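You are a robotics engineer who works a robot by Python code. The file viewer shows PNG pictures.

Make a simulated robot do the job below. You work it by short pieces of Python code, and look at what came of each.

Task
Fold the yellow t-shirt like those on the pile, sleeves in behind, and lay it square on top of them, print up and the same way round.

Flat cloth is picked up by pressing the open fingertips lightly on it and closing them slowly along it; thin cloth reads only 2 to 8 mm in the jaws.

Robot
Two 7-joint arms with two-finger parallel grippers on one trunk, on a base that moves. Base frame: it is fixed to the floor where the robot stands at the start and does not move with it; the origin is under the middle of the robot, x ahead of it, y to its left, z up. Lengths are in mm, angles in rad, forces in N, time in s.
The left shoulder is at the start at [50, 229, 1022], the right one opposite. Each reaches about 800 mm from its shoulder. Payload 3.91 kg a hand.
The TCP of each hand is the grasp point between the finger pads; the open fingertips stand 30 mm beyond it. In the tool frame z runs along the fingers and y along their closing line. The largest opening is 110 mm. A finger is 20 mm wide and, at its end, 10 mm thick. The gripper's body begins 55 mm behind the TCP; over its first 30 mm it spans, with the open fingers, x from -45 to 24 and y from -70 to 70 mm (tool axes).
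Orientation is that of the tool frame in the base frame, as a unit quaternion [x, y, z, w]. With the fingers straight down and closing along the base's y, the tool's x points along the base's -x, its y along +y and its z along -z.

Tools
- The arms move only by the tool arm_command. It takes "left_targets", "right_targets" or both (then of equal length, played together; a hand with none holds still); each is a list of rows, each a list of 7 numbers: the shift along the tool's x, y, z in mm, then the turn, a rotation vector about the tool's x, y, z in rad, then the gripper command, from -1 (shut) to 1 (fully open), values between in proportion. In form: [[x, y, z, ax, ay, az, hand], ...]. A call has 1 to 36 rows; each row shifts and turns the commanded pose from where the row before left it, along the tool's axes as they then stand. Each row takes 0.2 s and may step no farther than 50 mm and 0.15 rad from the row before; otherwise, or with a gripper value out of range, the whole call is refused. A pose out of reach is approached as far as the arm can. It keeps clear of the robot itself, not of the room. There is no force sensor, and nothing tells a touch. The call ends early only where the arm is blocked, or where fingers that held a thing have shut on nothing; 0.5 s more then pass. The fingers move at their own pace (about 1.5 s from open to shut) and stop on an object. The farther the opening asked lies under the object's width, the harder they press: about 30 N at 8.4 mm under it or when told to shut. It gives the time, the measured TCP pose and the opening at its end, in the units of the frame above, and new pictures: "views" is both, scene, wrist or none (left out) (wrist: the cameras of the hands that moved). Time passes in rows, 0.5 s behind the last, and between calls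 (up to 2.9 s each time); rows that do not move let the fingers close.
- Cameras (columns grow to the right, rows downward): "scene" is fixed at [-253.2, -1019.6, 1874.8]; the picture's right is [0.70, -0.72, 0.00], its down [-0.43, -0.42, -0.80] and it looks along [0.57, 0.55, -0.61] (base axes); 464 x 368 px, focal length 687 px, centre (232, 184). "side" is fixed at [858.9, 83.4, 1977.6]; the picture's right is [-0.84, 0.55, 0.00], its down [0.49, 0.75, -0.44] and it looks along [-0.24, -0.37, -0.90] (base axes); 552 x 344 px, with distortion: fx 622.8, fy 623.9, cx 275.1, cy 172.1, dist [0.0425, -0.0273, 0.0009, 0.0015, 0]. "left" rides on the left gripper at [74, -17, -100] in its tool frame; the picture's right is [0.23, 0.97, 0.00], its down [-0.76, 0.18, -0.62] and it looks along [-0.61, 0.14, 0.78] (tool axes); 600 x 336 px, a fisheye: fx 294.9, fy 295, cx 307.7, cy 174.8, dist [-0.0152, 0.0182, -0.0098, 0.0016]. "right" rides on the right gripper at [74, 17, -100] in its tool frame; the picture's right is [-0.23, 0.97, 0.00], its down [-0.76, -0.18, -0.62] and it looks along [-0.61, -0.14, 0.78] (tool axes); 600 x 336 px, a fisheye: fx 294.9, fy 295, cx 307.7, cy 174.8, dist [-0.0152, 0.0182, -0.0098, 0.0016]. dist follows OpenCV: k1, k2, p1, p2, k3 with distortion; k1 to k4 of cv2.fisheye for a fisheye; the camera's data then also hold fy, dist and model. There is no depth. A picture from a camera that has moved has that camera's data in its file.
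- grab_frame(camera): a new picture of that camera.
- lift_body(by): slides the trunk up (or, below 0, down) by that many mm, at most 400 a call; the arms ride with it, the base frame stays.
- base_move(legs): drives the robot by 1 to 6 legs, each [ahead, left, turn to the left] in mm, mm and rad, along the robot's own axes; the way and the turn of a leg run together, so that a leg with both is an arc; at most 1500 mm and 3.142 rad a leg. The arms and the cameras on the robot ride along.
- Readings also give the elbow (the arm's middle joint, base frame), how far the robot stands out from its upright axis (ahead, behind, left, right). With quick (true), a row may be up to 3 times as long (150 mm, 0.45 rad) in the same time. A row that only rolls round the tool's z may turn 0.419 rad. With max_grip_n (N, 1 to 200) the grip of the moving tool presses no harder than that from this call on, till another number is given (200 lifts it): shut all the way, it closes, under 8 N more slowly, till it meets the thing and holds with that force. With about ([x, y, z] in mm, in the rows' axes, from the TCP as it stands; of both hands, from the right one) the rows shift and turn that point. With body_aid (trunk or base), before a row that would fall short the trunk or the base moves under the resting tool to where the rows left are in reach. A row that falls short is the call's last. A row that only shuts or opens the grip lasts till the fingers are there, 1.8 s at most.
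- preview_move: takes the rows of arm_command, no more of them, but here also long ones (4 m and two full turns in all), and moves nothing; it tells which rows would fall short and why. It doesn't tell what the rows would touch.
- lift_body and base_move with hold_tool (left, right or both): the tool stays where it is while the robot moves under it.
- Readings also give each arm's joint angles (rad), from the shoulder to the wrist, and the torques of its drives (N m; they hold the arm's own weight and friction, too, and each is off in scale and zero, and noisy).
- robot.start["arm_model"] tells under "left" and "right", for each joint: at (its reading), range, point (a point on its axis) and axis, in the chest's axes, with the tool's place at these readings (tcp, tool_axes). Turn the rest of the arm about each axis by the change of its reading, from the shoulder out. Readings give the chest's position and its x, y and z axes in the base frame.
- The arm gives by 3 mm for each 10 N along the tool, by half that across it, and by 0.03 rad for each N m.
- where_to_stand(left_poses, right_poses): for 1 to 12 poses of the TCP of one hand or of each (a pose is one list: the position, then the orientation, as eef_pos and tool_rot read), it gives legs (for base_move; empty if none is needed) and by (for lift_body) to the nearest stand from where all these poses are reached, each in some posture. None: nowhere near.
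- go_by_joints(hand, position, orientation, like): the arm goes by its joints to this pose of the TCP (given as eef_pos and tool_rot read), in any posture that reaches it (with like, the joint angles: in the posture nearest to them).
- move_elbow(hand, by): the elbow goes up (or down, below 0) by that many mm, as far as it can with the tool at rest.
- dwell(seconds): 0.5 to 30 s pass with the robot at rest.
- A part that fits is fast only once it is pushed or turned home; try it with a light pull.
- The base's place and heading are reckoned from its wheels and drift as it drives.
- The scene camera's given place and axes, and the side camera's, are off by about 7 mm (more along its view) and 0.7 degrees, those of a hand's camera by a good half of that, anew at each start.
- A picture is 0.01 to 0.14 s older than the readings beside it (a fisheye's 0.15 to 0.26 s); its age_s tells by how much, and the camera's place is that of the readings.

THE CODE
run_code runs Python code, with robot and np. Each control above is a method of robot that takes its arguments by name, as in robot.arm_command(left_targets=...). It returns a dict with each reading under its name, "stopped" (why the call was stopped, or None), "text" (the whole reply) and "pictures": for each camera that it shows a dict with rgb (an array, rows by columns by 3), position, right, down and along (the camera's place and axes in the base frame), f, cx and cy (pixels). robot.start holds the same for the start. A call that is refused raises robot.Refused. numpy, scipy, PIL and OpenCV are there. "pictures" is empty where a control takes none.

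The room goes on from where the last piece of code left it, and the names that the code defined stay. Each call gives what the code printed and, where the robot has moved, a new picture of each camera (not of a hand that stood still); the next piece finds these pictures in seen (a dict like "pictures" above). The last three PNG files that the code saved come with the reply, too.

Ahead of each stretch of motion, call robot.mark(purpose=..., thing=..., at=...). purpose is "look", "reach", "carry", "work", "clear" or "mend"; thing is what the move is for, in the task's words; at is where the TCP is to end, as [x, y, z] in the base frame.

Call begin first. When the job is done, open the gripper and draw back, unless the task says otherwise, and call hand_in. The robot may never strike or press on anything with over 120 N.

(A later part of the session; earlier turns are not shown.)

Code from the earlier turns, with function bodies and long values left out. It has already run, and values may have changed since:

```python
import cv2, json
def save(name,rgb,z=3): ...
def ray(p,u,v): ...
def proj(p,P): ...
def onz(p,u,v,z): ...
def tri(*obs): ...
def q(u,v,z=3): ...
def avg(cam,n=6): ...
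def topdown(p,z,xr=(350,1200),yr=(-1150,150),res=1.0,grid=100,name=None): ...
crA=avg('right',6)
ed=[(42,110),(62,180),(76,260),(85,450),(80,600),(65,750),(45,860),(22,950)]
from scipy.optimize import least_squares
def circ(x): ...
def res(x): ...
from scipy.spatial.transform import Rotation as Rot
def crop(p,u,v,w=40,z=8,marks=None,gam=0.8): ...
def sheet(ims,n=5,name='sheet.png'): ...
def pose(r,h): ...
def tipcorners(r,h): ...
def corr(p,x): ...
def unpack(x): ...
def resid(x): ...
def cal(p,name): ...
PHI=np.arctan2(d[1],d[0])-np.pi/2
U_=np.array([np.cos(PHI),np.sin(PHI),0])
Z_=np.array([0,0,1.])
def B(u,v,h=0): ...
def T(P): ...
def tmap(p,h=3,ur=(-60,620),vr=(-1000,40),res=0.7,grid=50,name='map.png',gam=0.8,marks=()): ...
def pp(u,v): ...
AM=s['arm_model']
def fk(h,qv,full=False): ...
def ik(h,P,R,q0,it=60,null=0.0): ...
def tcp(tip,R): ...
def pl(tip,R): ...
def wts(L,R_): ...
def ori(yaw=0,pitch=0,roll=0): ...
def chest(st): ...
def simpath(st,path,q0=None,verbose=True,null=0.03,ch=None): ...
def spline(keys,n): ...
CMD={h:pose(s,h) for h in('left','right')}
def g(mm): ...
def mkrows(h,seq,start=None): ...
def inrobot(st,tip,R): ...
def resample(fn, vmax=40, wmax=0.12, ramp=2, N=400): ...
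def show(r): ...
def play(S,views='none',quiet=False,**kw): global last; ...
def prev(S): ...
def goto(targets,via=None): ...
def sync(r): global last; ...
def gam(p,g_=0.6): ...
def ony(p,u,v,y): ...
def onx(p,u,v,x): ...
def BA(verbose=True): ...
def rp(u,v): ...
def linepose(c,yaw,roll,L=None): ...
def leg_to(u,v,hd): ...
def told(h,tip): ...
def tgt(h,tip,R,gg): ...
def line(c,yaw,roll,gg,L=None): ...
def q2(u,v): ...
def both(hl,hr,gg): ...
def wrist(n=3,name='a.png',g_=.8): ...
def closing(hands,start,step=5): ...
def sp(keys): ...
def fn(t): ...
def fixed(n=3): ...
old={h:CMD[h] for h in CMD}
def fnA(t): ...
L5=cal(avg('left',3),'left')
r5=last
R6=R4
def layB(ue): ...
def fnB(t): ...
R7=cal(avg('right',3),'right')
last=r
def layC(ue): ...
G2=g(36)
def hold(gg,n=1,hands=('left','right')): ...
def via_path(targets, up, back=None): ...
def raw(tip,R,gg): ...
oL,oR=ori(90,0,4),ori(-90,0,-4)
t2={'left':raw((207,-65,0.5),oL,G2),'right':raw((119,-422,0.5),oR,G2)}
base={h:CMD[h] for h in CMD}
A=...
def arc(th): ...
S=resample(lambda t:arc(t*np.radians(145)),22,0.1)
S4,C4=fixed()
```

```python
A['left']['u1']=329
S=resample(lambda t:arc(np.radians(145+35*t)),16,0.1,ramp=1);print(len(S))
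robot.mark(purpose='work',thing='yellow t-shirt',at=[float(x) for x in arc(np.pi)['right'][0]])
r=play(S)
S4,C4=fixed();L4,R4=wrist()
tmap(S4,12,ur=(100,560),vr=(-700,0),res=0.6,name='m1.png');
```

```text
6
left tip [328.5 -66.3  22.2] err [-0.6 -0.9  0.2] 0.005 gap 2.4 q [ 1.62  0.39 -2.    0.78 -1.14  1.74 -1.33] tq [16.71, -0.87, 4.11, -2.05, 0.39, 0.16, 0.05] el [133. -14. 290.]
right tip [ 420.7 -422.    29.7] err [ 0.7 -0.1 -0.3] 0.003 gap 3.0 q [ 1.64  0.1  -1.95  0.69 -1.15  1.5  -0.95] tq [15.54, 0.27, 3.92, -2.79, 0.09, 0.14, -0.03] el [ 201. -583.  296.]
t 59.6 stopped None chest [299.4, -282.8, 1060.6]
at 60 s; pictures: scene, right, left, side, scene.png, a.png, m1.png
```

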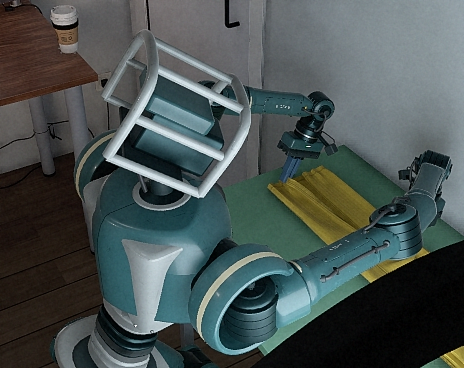

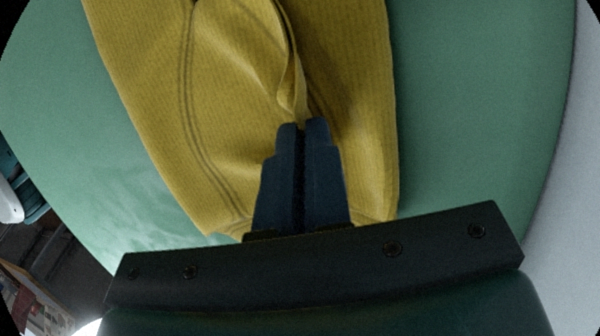

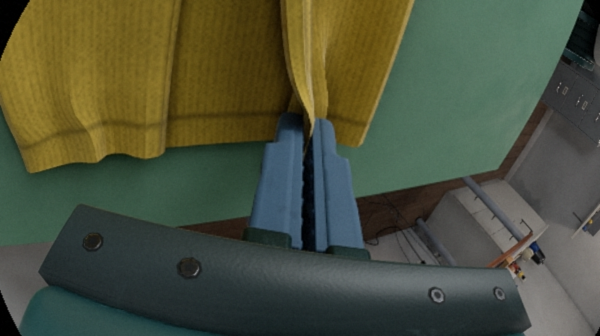

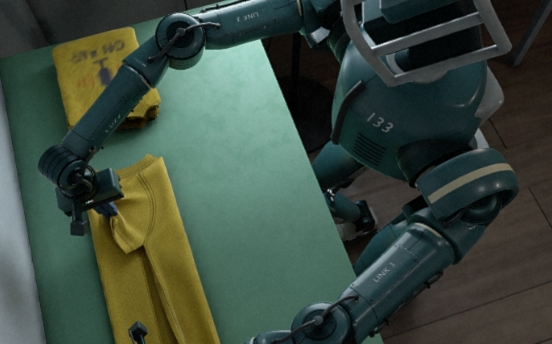

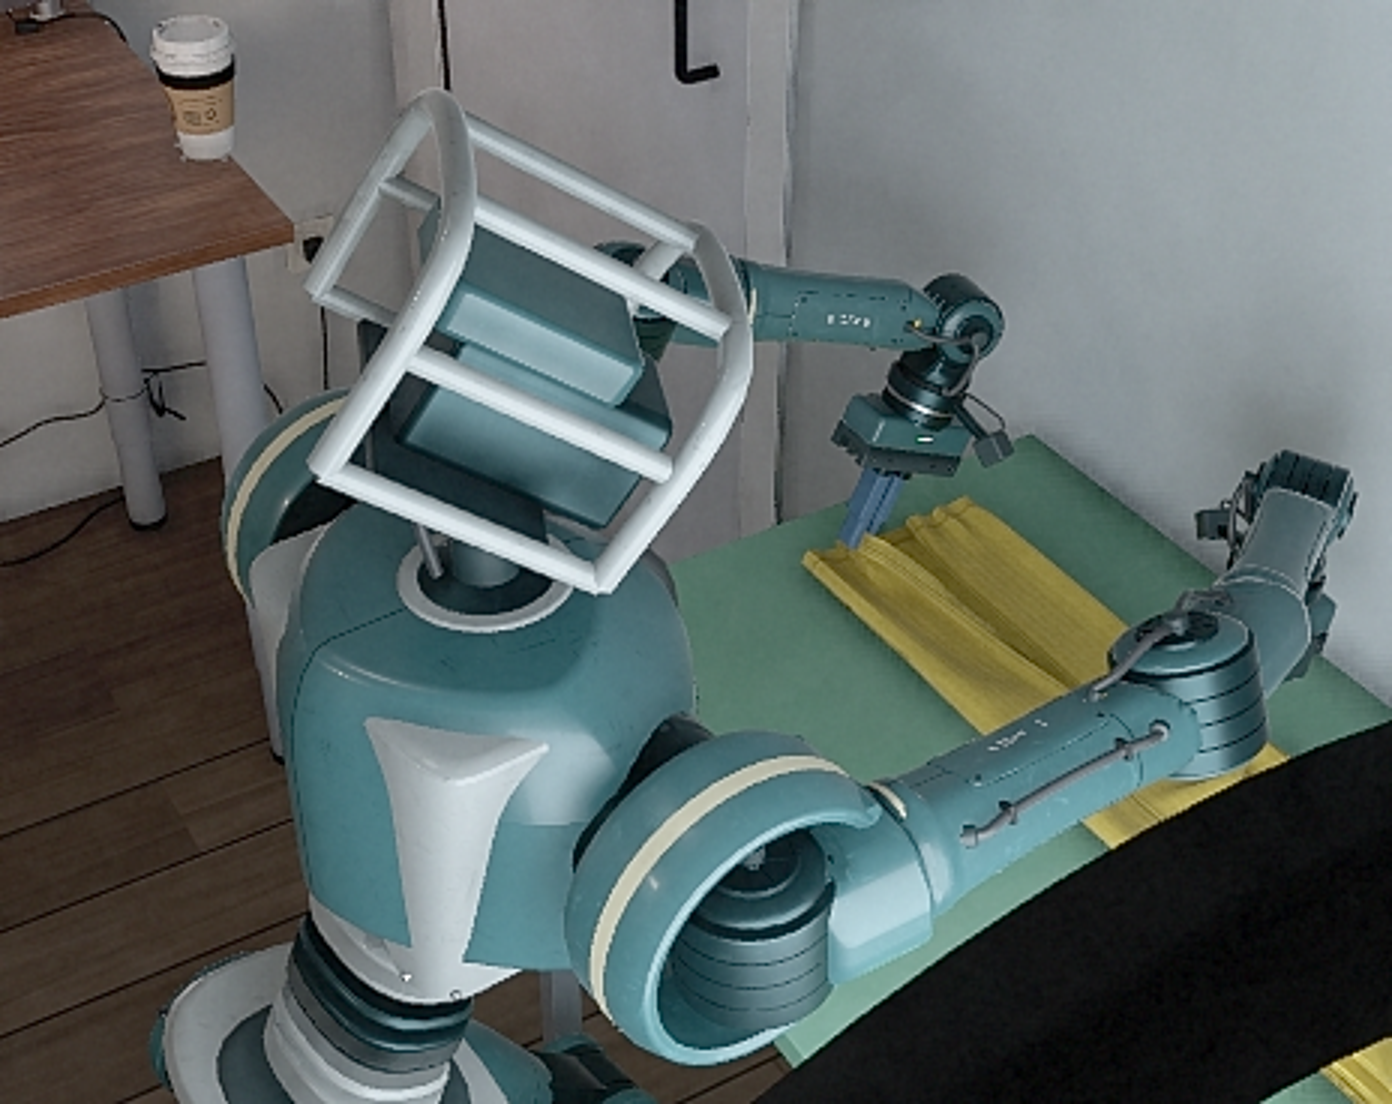

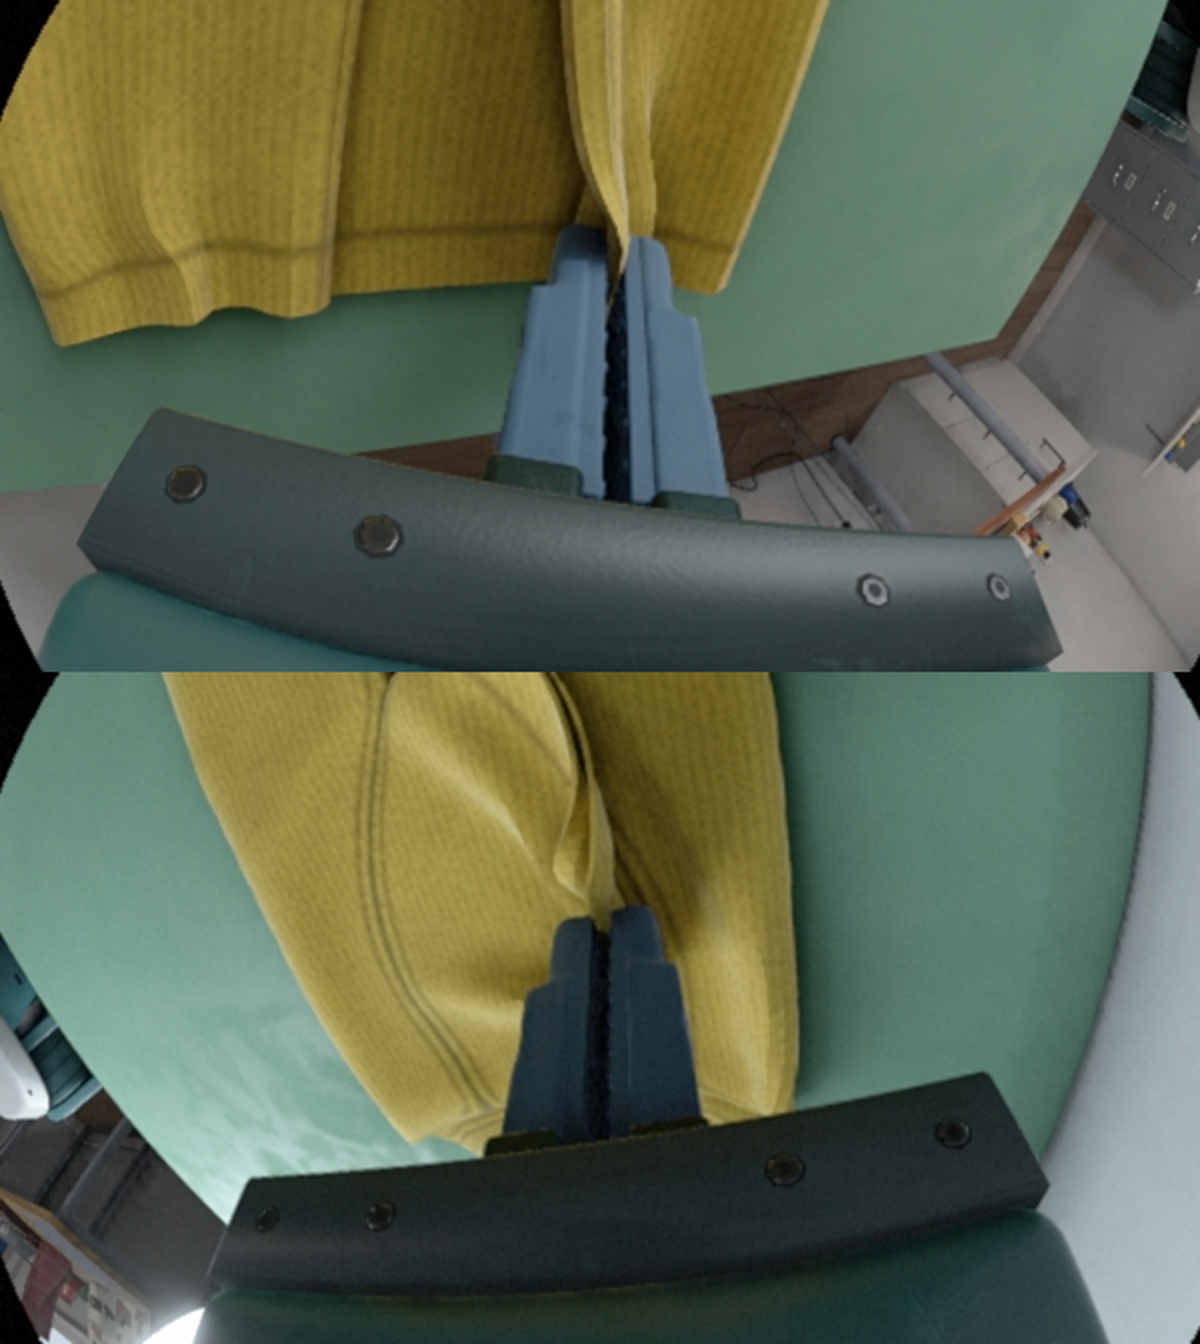

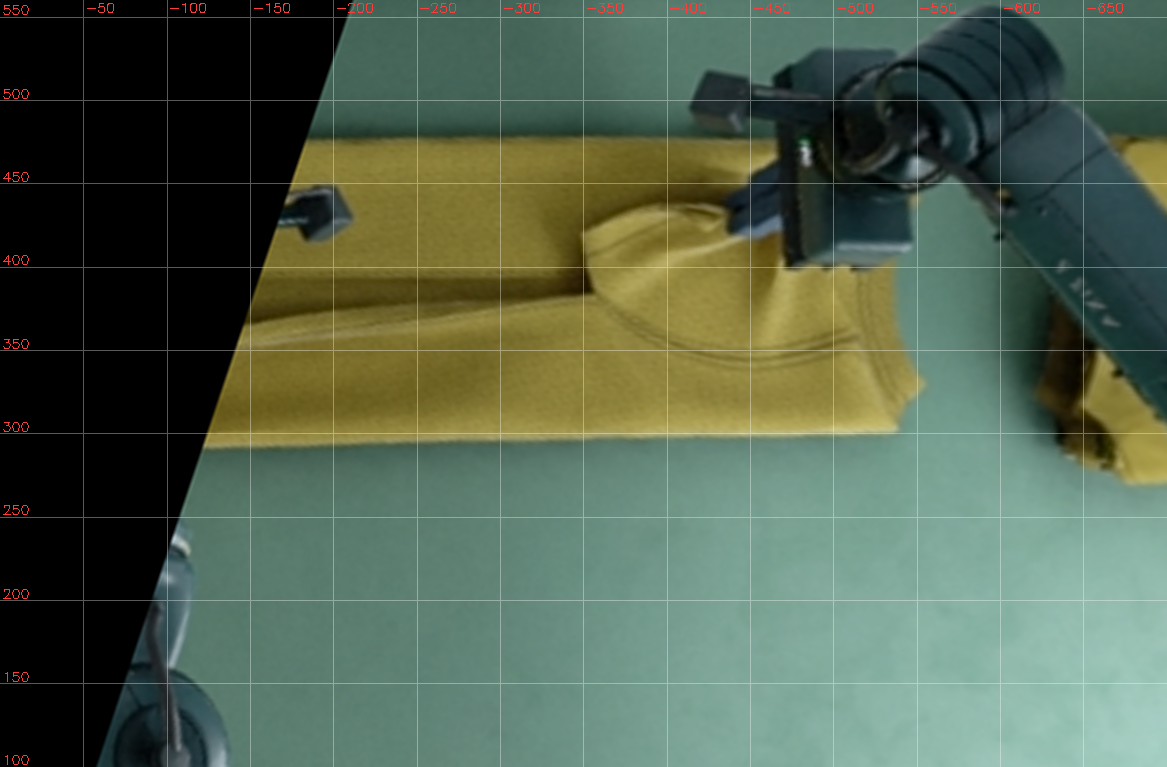

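```python
def ringpts(p):
    gm=p['rgb'].astype(float).min(2)>238
    n,lab,stt,_=cv2.connectedComponentsWithStats(gm.astype(np.uint8))
    m=np.isin(lab,[i for i in range(1,n) if stt[i,4]>300]);return m
man=[(L5,[(466,262),(470,230),(482,195),(505,163),(540,139),(575,128),(598,127)]),
     (R6,[(210,123),(240,107),(272,101),(350,113),(385,138),(412,172),(427,208)]),
     (R7,[(68,300),(72,260),(88,222),(118,193),(155,178),(190,177),(225,187),(250,204)])]
ims=[];rays=[]
for p,pl_ in man:
    m=ringpts(p);ys,xs=np.nonzero(cv2.morphologyEx(m.astype(np.uint8),cv2.MORPH_GRADIENT,np.ones((2,2))));E=np.c_[xs,ys]
    for uv in pl_:
        e=E[np.argmin(np.linalg.norm(E-uv,axis=1))];rays.append(ray(p,*e))
rays+=[ray(cal(crA,'right'),*q(u,v)) for u,v in ed]
def res(x):
    C=circ(x);r=[]
    for o,d in rays:
        w=C-o; r.append(np.min(np.linalg.norm(w-np.outer(w@d,d),axis=1)))
    return np.array(r)
so=least_squares(res,[160,-890,1090,1.2,-0.1,400],x_scale=[50,50,50,.2,.2,50],diff_step=1e-3,loss='soft_l1',f_scale=5);print(so.x,so.fun.round())
RING=np.array([T(c) for c in circ(so.x)]);print(RING[::90].round())
```

```text
[ 152.246 -838.734 1103.108    1.294    0.005  357.732] [4. 3. 2. 3. 4. 6. 8. 1. 0. 1. 0. 1. 1. 1. 3. 2. 1. 0. 3. 2. 4. 3. 1. 1. 1. 3. 3. 1. 4. 7.]
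[[ 184. -953.  326.]
 [ 156. -953.  463.]
 [  79. -953.  579.]
 [ -37. -952.  656.]
 [-174. -951.  683.]
 [-311. -950.  656.]
 [-427. -949.  578.]
 [-505. -947.  462.]
 [-532. -946.  325.]
 [-504. -946.  188.]
 [-426. -946.   72.]
 [-310. -947.   -5.]
 [-173. -948.  -32.]
 [ -36. -949.   -4.]
 [  80. -950.   74.]
 [ 157. -952.  190.]]
at 60 s; pictures: none, as the robot has not moved
```

```python
def shp(uc,v,h,roll,PF=0,PN=15,near=0,sep=150):
    return {'left':((uc+sep/2,v,h),ori(180,-PF,-roll)),'right':((uc-sep/2,v,h),ori(0,PN,roll) if near==0 else ori(180,-PN,-roll))}
keys=[(389,-520,60,-4),(389,-520,2,-4),(380,-530,150,10),(372,-570,330,35),(368,-660,440,55),(368,-750,420,65),(368,-860,290,68),(368,-760,185,68),(368,-665,92,68)]
qn={h:last[h+'_joint angles'] for h in('left','right')}
for near,q7 in((0,-2.3),(1,0.8)):
    q0={'left':[1.6,0.0,-1.9,1.0,-1.2,1.2,0.6],'right':[1.7,0.3,-1.95,1.3,-1.3,1.2,q7]}
    print('near',near);simpath((-140,-435,-28,1230),[shp(*k,PF=8,PN=12 if near==0 else 28,near=near) for k in keys],q0,verbose=1)
ps=[shp(*k,PF=8,PN=12) for k in keys[1::1]]
print(wts([pl(*p_['left']) for p_ in ps],[pl(*p_['right']) for p_ in ps]))
r=robot.where_to_stand(left_poses=[pl(*p_['left']) for p_ in ps],right_poses=[pl(*p_['right']) for p_ in ps]);print(r['text'])
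```

```text
near 0
l [ 464 -520   60] e0/0.00 x535 q[ 1.6  0.4 -2.2  1.1 -1.5  1.   1.3] el[ 318 -308  436] | r [ 314 -520   60] e0/0.00 x519 q[ 1.5 -0.2 -2.1  1.2 -1.7  0.9 -2.1] el[  95 -738  413] | 
l [ 464 -520    2] e0/0.00 x557 q[ 1.4  0.3 -2.2  1.  -1.5  1.   1.2] el[ 309 -321  390] | r [ 314 -520    2] e0/0.00 x542 q[ 1.3 -0.2 -2.1  1.1 -1.8  0.9 -2.2] el[  89 -724  367] | 
l [ 455 -530  150] e0/0.00 x483 q[ 1.7  0.6 -2.   1.4 -1.5  1.   1.3] el[ 321 -232  474] | r [ 305 -530  150] e0/0.00 x500 q[ 1.7 -0.2 -2.   1.4 -1.7  1.2 -2. ] el[ 100 -723  471] | 
l [ 447 -570  330] e0/0.00 x450 q[ 1.9  0.8 -1.8  1.6 -1.3  0.9  1.3] el[ 303 -167  512] | r [ 297 -570  330] e0/0.00 x505 q[ 2.  -0.3 -1.9  1.3 -1.5  1.7 -2.2] el[  80 -683  578] | 
l [ 443 -660  440] e0/0.00 x473 q[ 1.9  0.7 -1.6  1.5 -1.2  0.7  1.3] el[ 310 -202  521] | r [ 293 -660  440] e0/0.00 x497 q[ 2.3 -0.2 -1.9  1.4 -1.6  1.9 -2.4] el[  45 -695  636] | 
l [ 443 -750  420] e0/0.00 x502 q[ 1.7  0.5 -1.6  1.3 -1.3  0.5  1.3] el[ 320 -267  492] | r [ 293 -750  420] e0/0.00 x467 q[ 2.2 -0.1 -2.1  1.5 -1.7  1.8 -2.4] el[  38 -733  634] | 
l [ 443 -860  290] e0/0.00 x573 q[ 1.4  0.1 -1.4  0.8 -1.2  0.4  0.9] el[ 288 -385  394] | r [ 293 -860  290] e0/0.00 x458 q[ 2.   0.  -2.4  1.6 -2.   1.6 -2.2] el[  57 -788  565] | 
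l [ 443 -760  185] e0/0.00 x535 q[ 1.1  0.4 -1.4  1.1 -1.2  0.3  0.7] el[ 294 -288  326] | r [ 293 -760  185] e0/0.00 x498 q[ 1.7 -0.2 -2.4  1.4 -2.   1.7 -2.1] el[ 100 -723  472] | 
l [ 443 -665   92] e0/0.00 x530 q[ 0.8  0.5 -1.1  1.2 -1.1  0.4  0.2] el[ 251 -224  257] | r [ 293 -665   92] e13/0.02 x565 q[ 1.2 -0.4 -2.2  0.9 -2.4  1.9 -2.2] el[  84 -666  335] | 
near 1
l [ 464 -520   60] e0/0.00 x535 q[ 1.6  0.4 -2.2  1.1 -1.5  1.   1.3] el[ 318 -308  436] | r [ 314 -520   60] e0/0.00 x477 q[ 1.5 -0.1 -2.2  1.5 -2.2  0.8  1.6] el[  92 -753  421] | 
l [ 464 -520    2] e0/0.00 x557 q[ 1.4  0.3 -2.2  1.  -1.5  1.   1.2] el[ 309 -321  390] | r [ 314 -520    2] e0/0.00 x504 q[ 1.3 -0.1 -2.2  1.3 -2.3  0.8  1.5] el[  84 -744  370] | 
l [ 455 -530  150] e0/0.00 x483 q[ 1.7  0.6 -2.   1.4 -1.5  1.   1.3] el[ 321 -232  474] | r [ 305 -530  150] e0/0.00 x451 q[ 1.7 -0.2 -2.   1.6 -2.   1.2  1.4] el[  95 -743  476] | 
l [ 447 -570  330] e0/0.00 x450 q[ 1.9  0.8 -1.8  1.6 -1.3  0.9  1.3] el[ 303 -167  512] | r [ 297 -570  330] e0/0.00 x447 q[ 2.1 -0.2 -1.9  1.6 -1.7  1.6  1.2] el[  69 -712  592] | 
l [ 443 -660  440] e0/0.00 x473 q[ 1.9  0.7 -1.6  1.5 -1.2  0.7  1.3] el[ 310 -202  521] | r [ 293 -660  440] e0/0.00 x436 q[ 2.3 -0.1 -1.9  1.7 -1.7  1.7  0.9] el[  24 -731  652] | 
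l [ 443 -750  420] e0/0.00 x502 q[ 1.7  0.5 -1.6  1.3 -1.3  0.5  1.3] el[ 320 -267  492] | r [ 293 -750  420] e0/0.00 x406 q[ 2.3  0.  -2.1  1.8 -1.9  1.7  0.9] el[  13 -769  648] | 
l [ 443 -860  290] e0/0.00 x573 q[ 1.4  0.1 -1.4  0.8 -1.2  0.4  0.9] el[ 288 -385  394] | r [ 293 -860  290] e0/0.00 x404 q[ 2.   0.1 -2.4  1.8 -2.3  1.5  1. ] el[  32 -822  576] | 
l [ 443 -760  185] e0/0.00 x535 q[ 1.1  0.4 -1.4  1.1 -1.2  0.3  0.7] el[ 294 -288  326] | r [ 293 -760  185] e0/0.00 x446 q[ 1.7 -0.1 -2.4  1.6 -2.3  1.7  1.2] el[  91 -756  480] | 
l [ 443 -665   92] e0/0.00 x530 q[ 0.8  0.5 -1.1  1.2 -1.1  0.4  0.2] el[ 251 -224  257] | r [ 293 -665   92] e0/0.00 x518 q[ 1.4 -0.4 -2.4  1.3 -2.4  1.8  1.2] el[  97 -677  376] | 
legs: None
by: None
legs: None
by: None
at 60 s; pictures: scene, side
```

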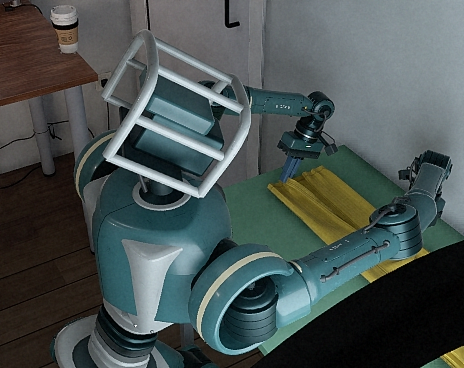

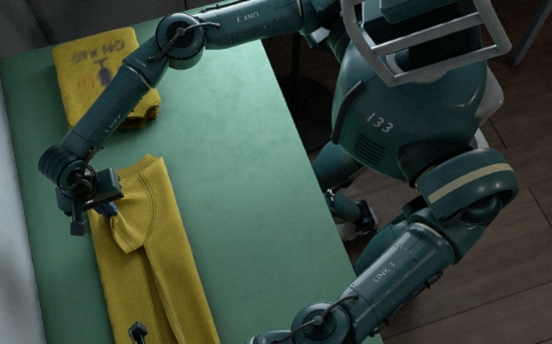

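```python
def segd(a,b,c,d):
    t=np.linspace(0,1,12)[:,None];return np.min(np.linalg.norm((a+t*(b-a))[:,None]-(c+t*(d-c))[None],axis=2))
def score(st,path,q0):
    Pc,Rc=chest(st);qs={h:np.array(q0[h],float) for h in q0};ext=0;mar=9;elv=0;dd=999;err=0
    for step in path:
        pt={}
        for h,(tip,R) in step.items():
            qv,ep,er=ik(h,Rc.T@(tcp(tip,R)-Pc),Rc.T@R,qs[h],null=0.03,it=25);qs[h]=qv;err=max(err,ep)
            P,_,pts_,_=fk(h,qv,True);pt[h]=(pts_,P);lo,hi=np.array(AM[h]['range']).T
            m=np.minimum(qv-lo,hi-qv);m[3]=9;mar=min(mar,m.min());ext=max(ext,np.linalg.norm(pts_[5]-pts_[1]))
        elv=min(elv,T(Rc@pt['right'][0][3]+Pc)[1])
        a,b=pt['left'][0],pt['right'][0];dd=min(dd,segd(a[3],a[5],b[3],b[5]))
    return round(err),round(ext),round(mar,2),round(elv),round(dd)
keys=[(389,-520,2,-4),(380,-530,150,10),(372,-570,330,30),(368,-660,440,48),(368,-750,420,58),(368,-860,290,62),(368,-760,185,58),(368,-665,92,50)]
q0={'left':[1.6,0.0,-1.9,1.0,-1.2,1.2,0.6],'right':[1.7,0.3,-1.95,1.3,-1.3,1.2,-2.3]}
for st in [(-150,-440,-28,1230),(-150,-470,-28,1230),(-150,-470,-20,1230),(-140,-450,-20,1230),(-150,-500,-20,1230),(-160,-480,-35,1230),(-150,-470,-25,1180)]:
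    for PF,PN in((0,8),(6,14)):
        print(st,PF,PN,score(st,[shp(*k,PF=PF,PN=PN) for k in keys],q0))
```

```text
(-150, -440, -28, 1230) 0 8 (0, 602, np.float64(0.02), -795, 145)
(-150, -440, -28, 1230) 6 14 (0, 586, np.float64(0.06), -805, 160)
(-150, -470, -28, 1230) 0 8 (15, 582, np.float64(0.02), -810, 153)
(-150, -470, -28, 1230) 6 14 (0, 565, np.float64(0.02), -818, 162)
(-150, -470, -20, 1230) 0 8 (3, 611, np.float64(0.09), -821, 122)
(-150, -470, -20, 1230) 6 14 (0, 598, np.float64(0.13), -830, 148)
(-140, -450, -20, 1230) 0 8 (693, 611, np.float64(0.02), -817, 118)
(-140, -450, -20, 1230) 6 14 (0, 604, np.float64(0.16), -826, 146)
(-150, -500, -20, 1230) 0 8 (0, 596, np.float64(0.02), -830, 138)
(-150, -500, -20, 1230) 6 14 (0, 578, np.float64(0.05), -839, 153)
(-160, -480, -35, 1230) 0 8 (108, 596, np.float64(0.02), -807, 163)
(-160, -480, -35, 1230) 6 14 (72, 583, np.float64(0.02), -817, 170)
(-150, -470, -25, 1180) 0 8 (0, 591, np.float64(0.03), -814, 150)
(-150, -470, -25, 1180) 6 14 (0, 575, np.float64(0.06), -825, 159)
at 60 s; pictures: none, as the robot has not moved
```

```python
S=[]
for x,gap,dh in [(0.25,16,0),(0.5,26,2),(0.75,34,8),(0.92,40,20),(1,40,36)]:
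    S.append({'left':raw((329+32*x,-65.5,22+dh),ori(90,0,-(25-15*x)),g(gap)),'right':raw((420+30*x,-422,30+dh),ori(-90,0,8-8*x),g(gap))})
print(prev(S))
robot.mark(purpose='clear',thing='yellow t-shirt',at=[float(x) for x in S[-1]['right'][0]+[0,0,170]])
r=play(S,quiet=True)
def body(fn_,**kw):
    # run a trunk/base move and carry the commanded poses along with the chest
    global last
    c0,A0=np.array(last['chest position']),np.array(last['chest axes']).T
    r=fn_(**kw);c1,A1=np.array(r['chest position']),np.array(r['chest axes']).T
    th=np.arctan2(A1[1,0],A1[0,0])-np.arctan2(A0[1,0],A0[0,0]);W=Rot.from_rotvec(Z_*th).as_matrix()
    for h in CMD: CMD[h]=(c1+W@(CMD[h][0]-c0),W@CMD[h][1])
    last=r;show(r);return r
r=body(robot.lift_body,by=170)
S4,C4=fixed();L4,R4=wrist()
tmap(S4,12,ur=(100,560),vr=(-700,0),res=0.6,name='m1.png');
```

```text
every row is in reach
left tip [361.1 -66.  227. ] err [-0.  -0.5 -1.2] 0.002 gap 39.9 q [ 1.75  0.5  -2.    0.99 -1.19  1.54 -1.24] tq [16.13, -1.54, 4.65, -2.08, 0.28, -0.1, 0.06] el [114.  14. 495.]
right tip [ 450.8 -422.3  234.2] err [ 0.6 -0.1 -2. ] 0.004 gap 40.2 q [ 1.72  0.1  -2.    0.7  -1.16  1.42 -0.94] tq [16.48, 0.42, 4.23, -3.14, 0.08, 0.14, 0.03] el [ 200. -583.  491.]
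t 63.7 stopped None chest [299.5, -282.8, 1231.6]
at 64 s; pictures: scene, right, left, side, scene.png, a.png, m1.png
```

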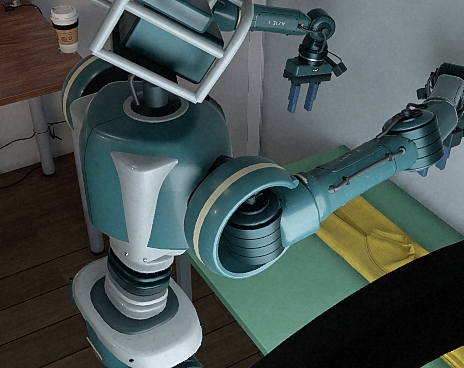

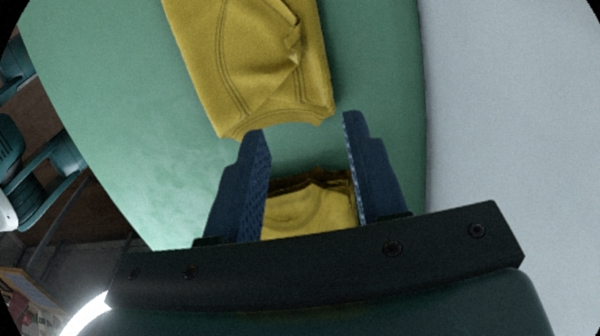

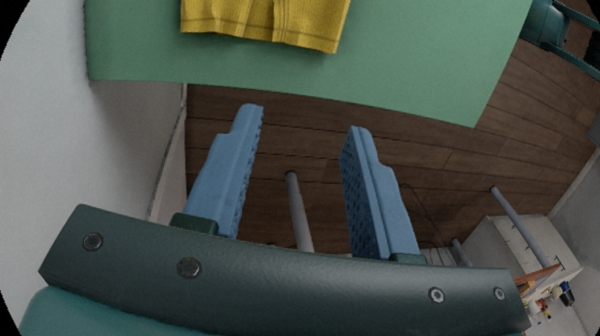

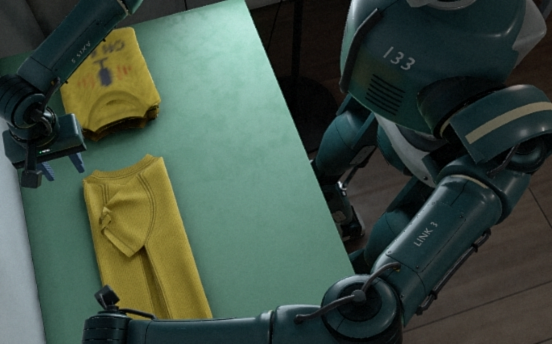

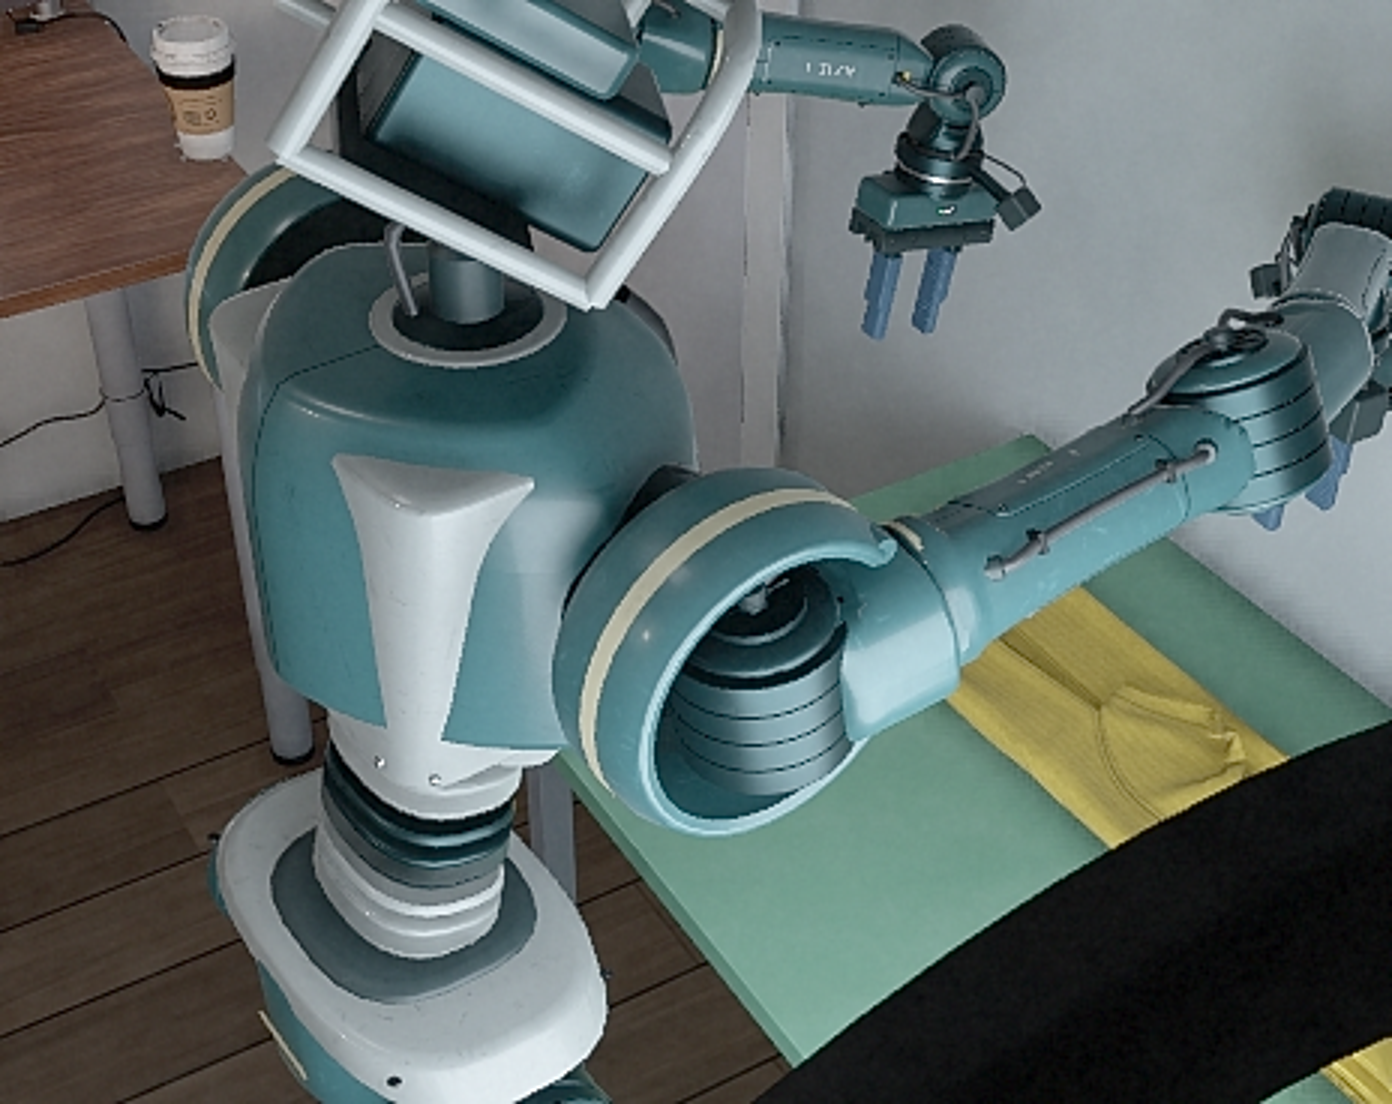

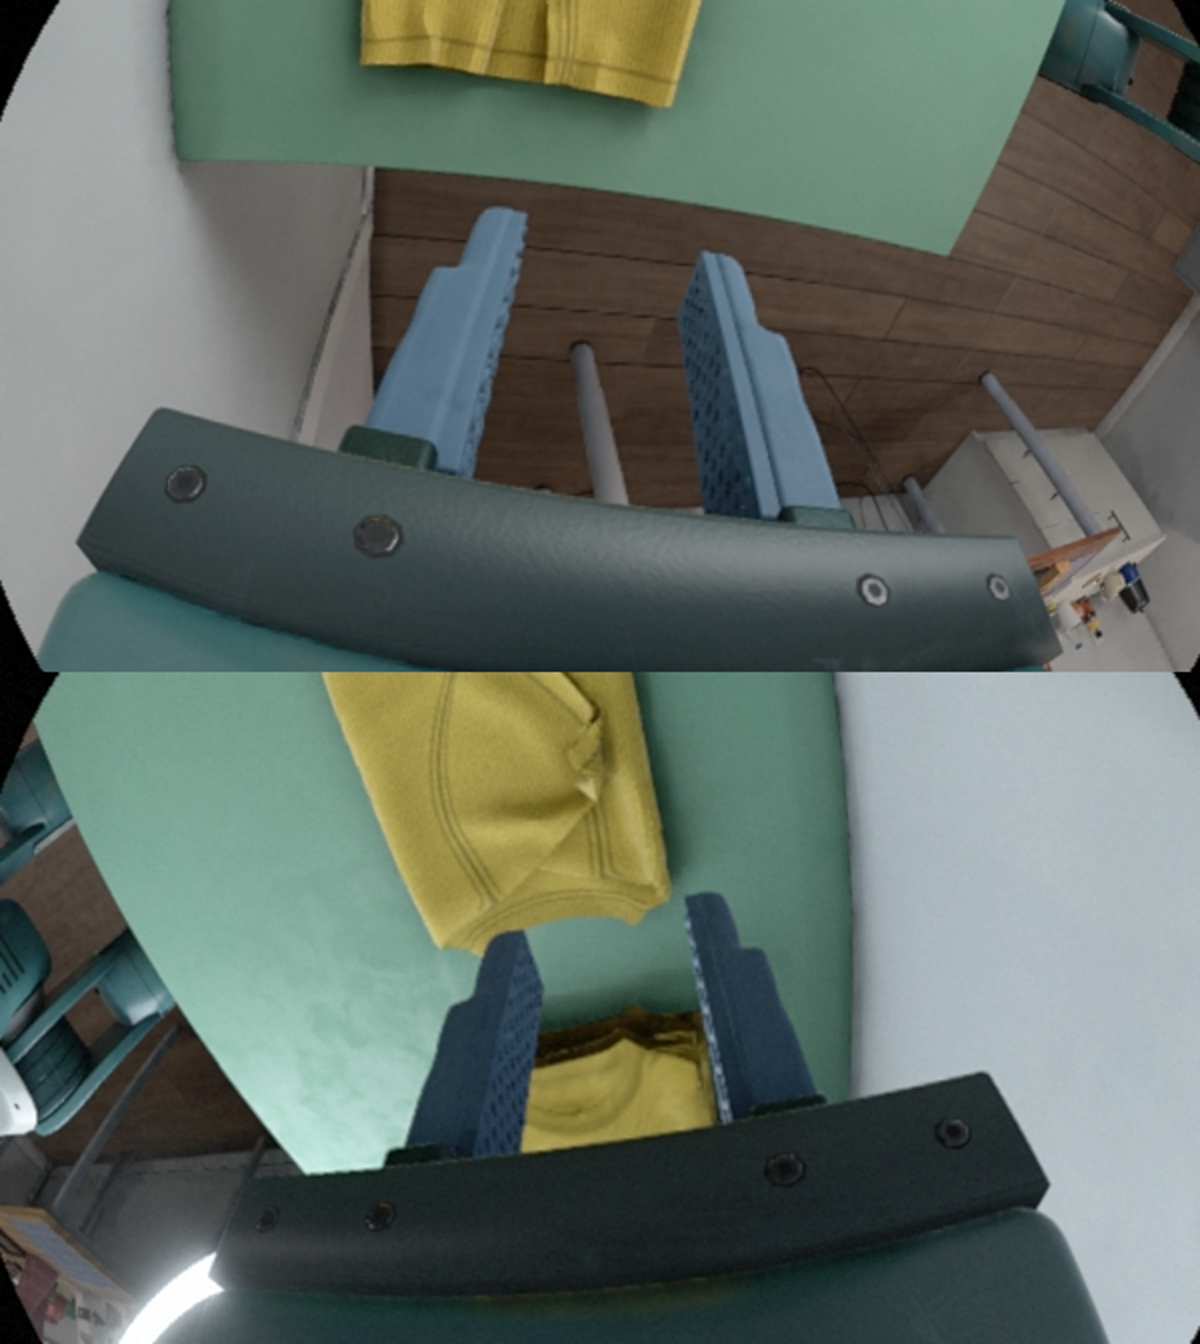

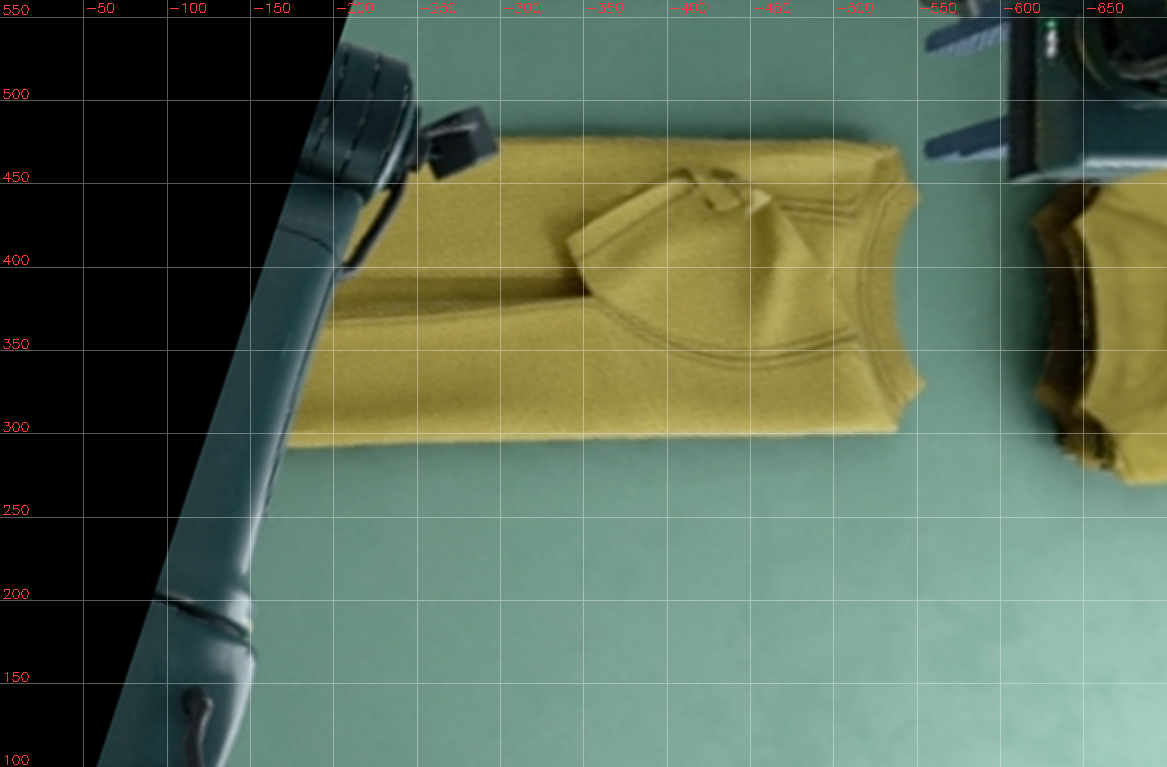

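```python
ST3=(-150,-455,-24,1231.6);PF,PN=8,18
c0,A0=np.array(last['chest position']),np.array(last['chest axes']).T
Pc,Rc=chest(ST3)
pre={}
for h,(tip,R) in shp(382,-512,130,-4,PF,PN).items():
    pre[h]=(c0+A0@Rc.T@(tcp(tip,R)-Pc),A0@Rc.T@R,g(40));print(h,T(pre[h][0]).round())
S=resample(goto(pre),42,0.13);print(len(S),prev(S))
lg=leg_to(ST3[0]-6,ST3[1]+7,ST3[2]);print(lg)
```

```text
left [ 375. -131.  160.]
right [ 240. -207.  158.]
19 every row is in reach
[35.532500485520075, -69.57550490375813, -0.5105536618124394]
at 64 s; pictures: scene, side
```

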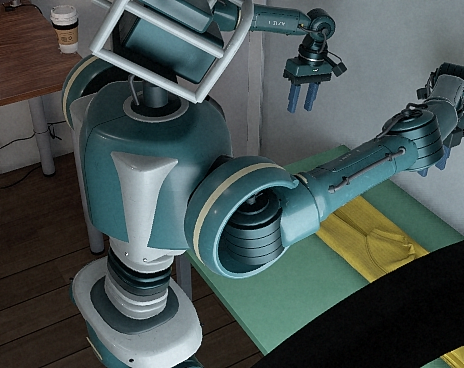

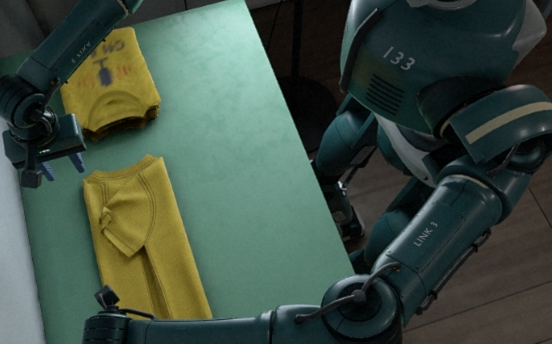

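```python
robot.mark(purpose='reach',thing='yellow t-shirt',at=[float(x) for x in B(307,-512,160)])
r=play(S)
if not r['stopped']:
    r=body(robot.base_move,legs=[lg]);print(r['text']);r9=r
    print(T(r['chest position']),np.degrees(r['robot x, y, heading'][2]-PHI))
    S4,C4=fixed();L4,R4=wrist()
```

```text
left tip [ 377.6 -128.5  129.1] err [-0.2 -0.9 -0.8] 0.004 gap 39.9 q [ 1.71  0.38 -2.2   1.23 -1.4   1.09  1.21] tq [15.59, -1.4, 4.35, -2.82, -0.05, -0.28, -0.01] el [132. -14. 482.]
right tip [ 248.3 -201.9  129.3] err [ 1.3 -1.  -0.6] 0.004 gap 40.2 q [ 1.68 -0.13 -2.07  1.48 -1.72  0.9  -1.84] tq [12.24, 0.99, 5.99, -1.66, -0.16, 0.02, -0.04] el [ 189. -514.  478.]
t 68.0 stopped None chest [299.5, -282.8, 1231.3]
left tip [ 406.6 -200.4  129. ] err [-0.7 -0.8 -1.1] 0.004 gap 39.9 q [ 1.71  0.38 -2.2   1.23 -1.4   1.09  1.21] tq [15.5, -1.64, 4.64, -2.7, 0.01, -0.22, 0.01] el [174. -62. 482.]
right tip [ 270.5 -259.7  129.3] err [ 0.7 -0.5 -0.8] 0.004 gap 40.2 q [ 1.68 -0.13 -2.07  1.47 -1.72  0.9  -1.84] tq [11.93, 1.17, 6.06, -1.75, -0.19, -0.04, 0.03] el [ 180. -564.  477.]
t 71.3 stopped stopped in leg 1: the robot was blocked (the scanner: something stands in the base's way); the commanded pose is now the measured one chest [302.8, -297.8, 1231.5]
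time: 71.3
left_eef_pos: [907.0, -273.1, 936.1]
left_tool_rot: [0.995, 0.067, 0.065, -0.04]
left_finger_gap: 39.9
left_joint angles: [1.707, 0.384, -2.203, 1.232, -1.396, 1.093, 1.213]
left_joint torques: [15.5, -1.64, 4.64, -2.7, 0.01, -0.22, 0.01]
left_elbow: [723.2, -75.1, 1259.1]
right_eef_pos: [754.9, -294.7, 935.2]
right_tool_rot: [-0.063, 0.985, 0.044, 0.152]
right_finger_gap: 40.2
right_joint angles: [1.677, -0.127, -2.068, 1.473, -1.716, 0.901, -1.843]
right_joint torques: [11.93, 1.17, 6.06, -1.75, -0.19, -0.04, 0.03]
right_elbow: [595.9, -560.9, 1254.0]
trunk travel left (down, up): [-451.0, 52.0]
robot x, y, heading: [303.6, -295.2, -0.278]
stands out: [650.0, 300.0, 410.0, 300.0]
chest position: [302.8, -297.8, 1231.5]
chest axes: [[0.9612, -0.2759, 0.0], [0.2759, 0.9612, 0.0], [0.0, 0.0, 1.0]]
stopped in leg 1: the robot was blocked (the scanner: something stands in the base's way); the commanded pose is now the measured one
[-172.311 -387.961  454.1  ] -0.5558198103041381
at 71 s; pictures: scene, right, left, side, side.png, scene.png, a.png
```

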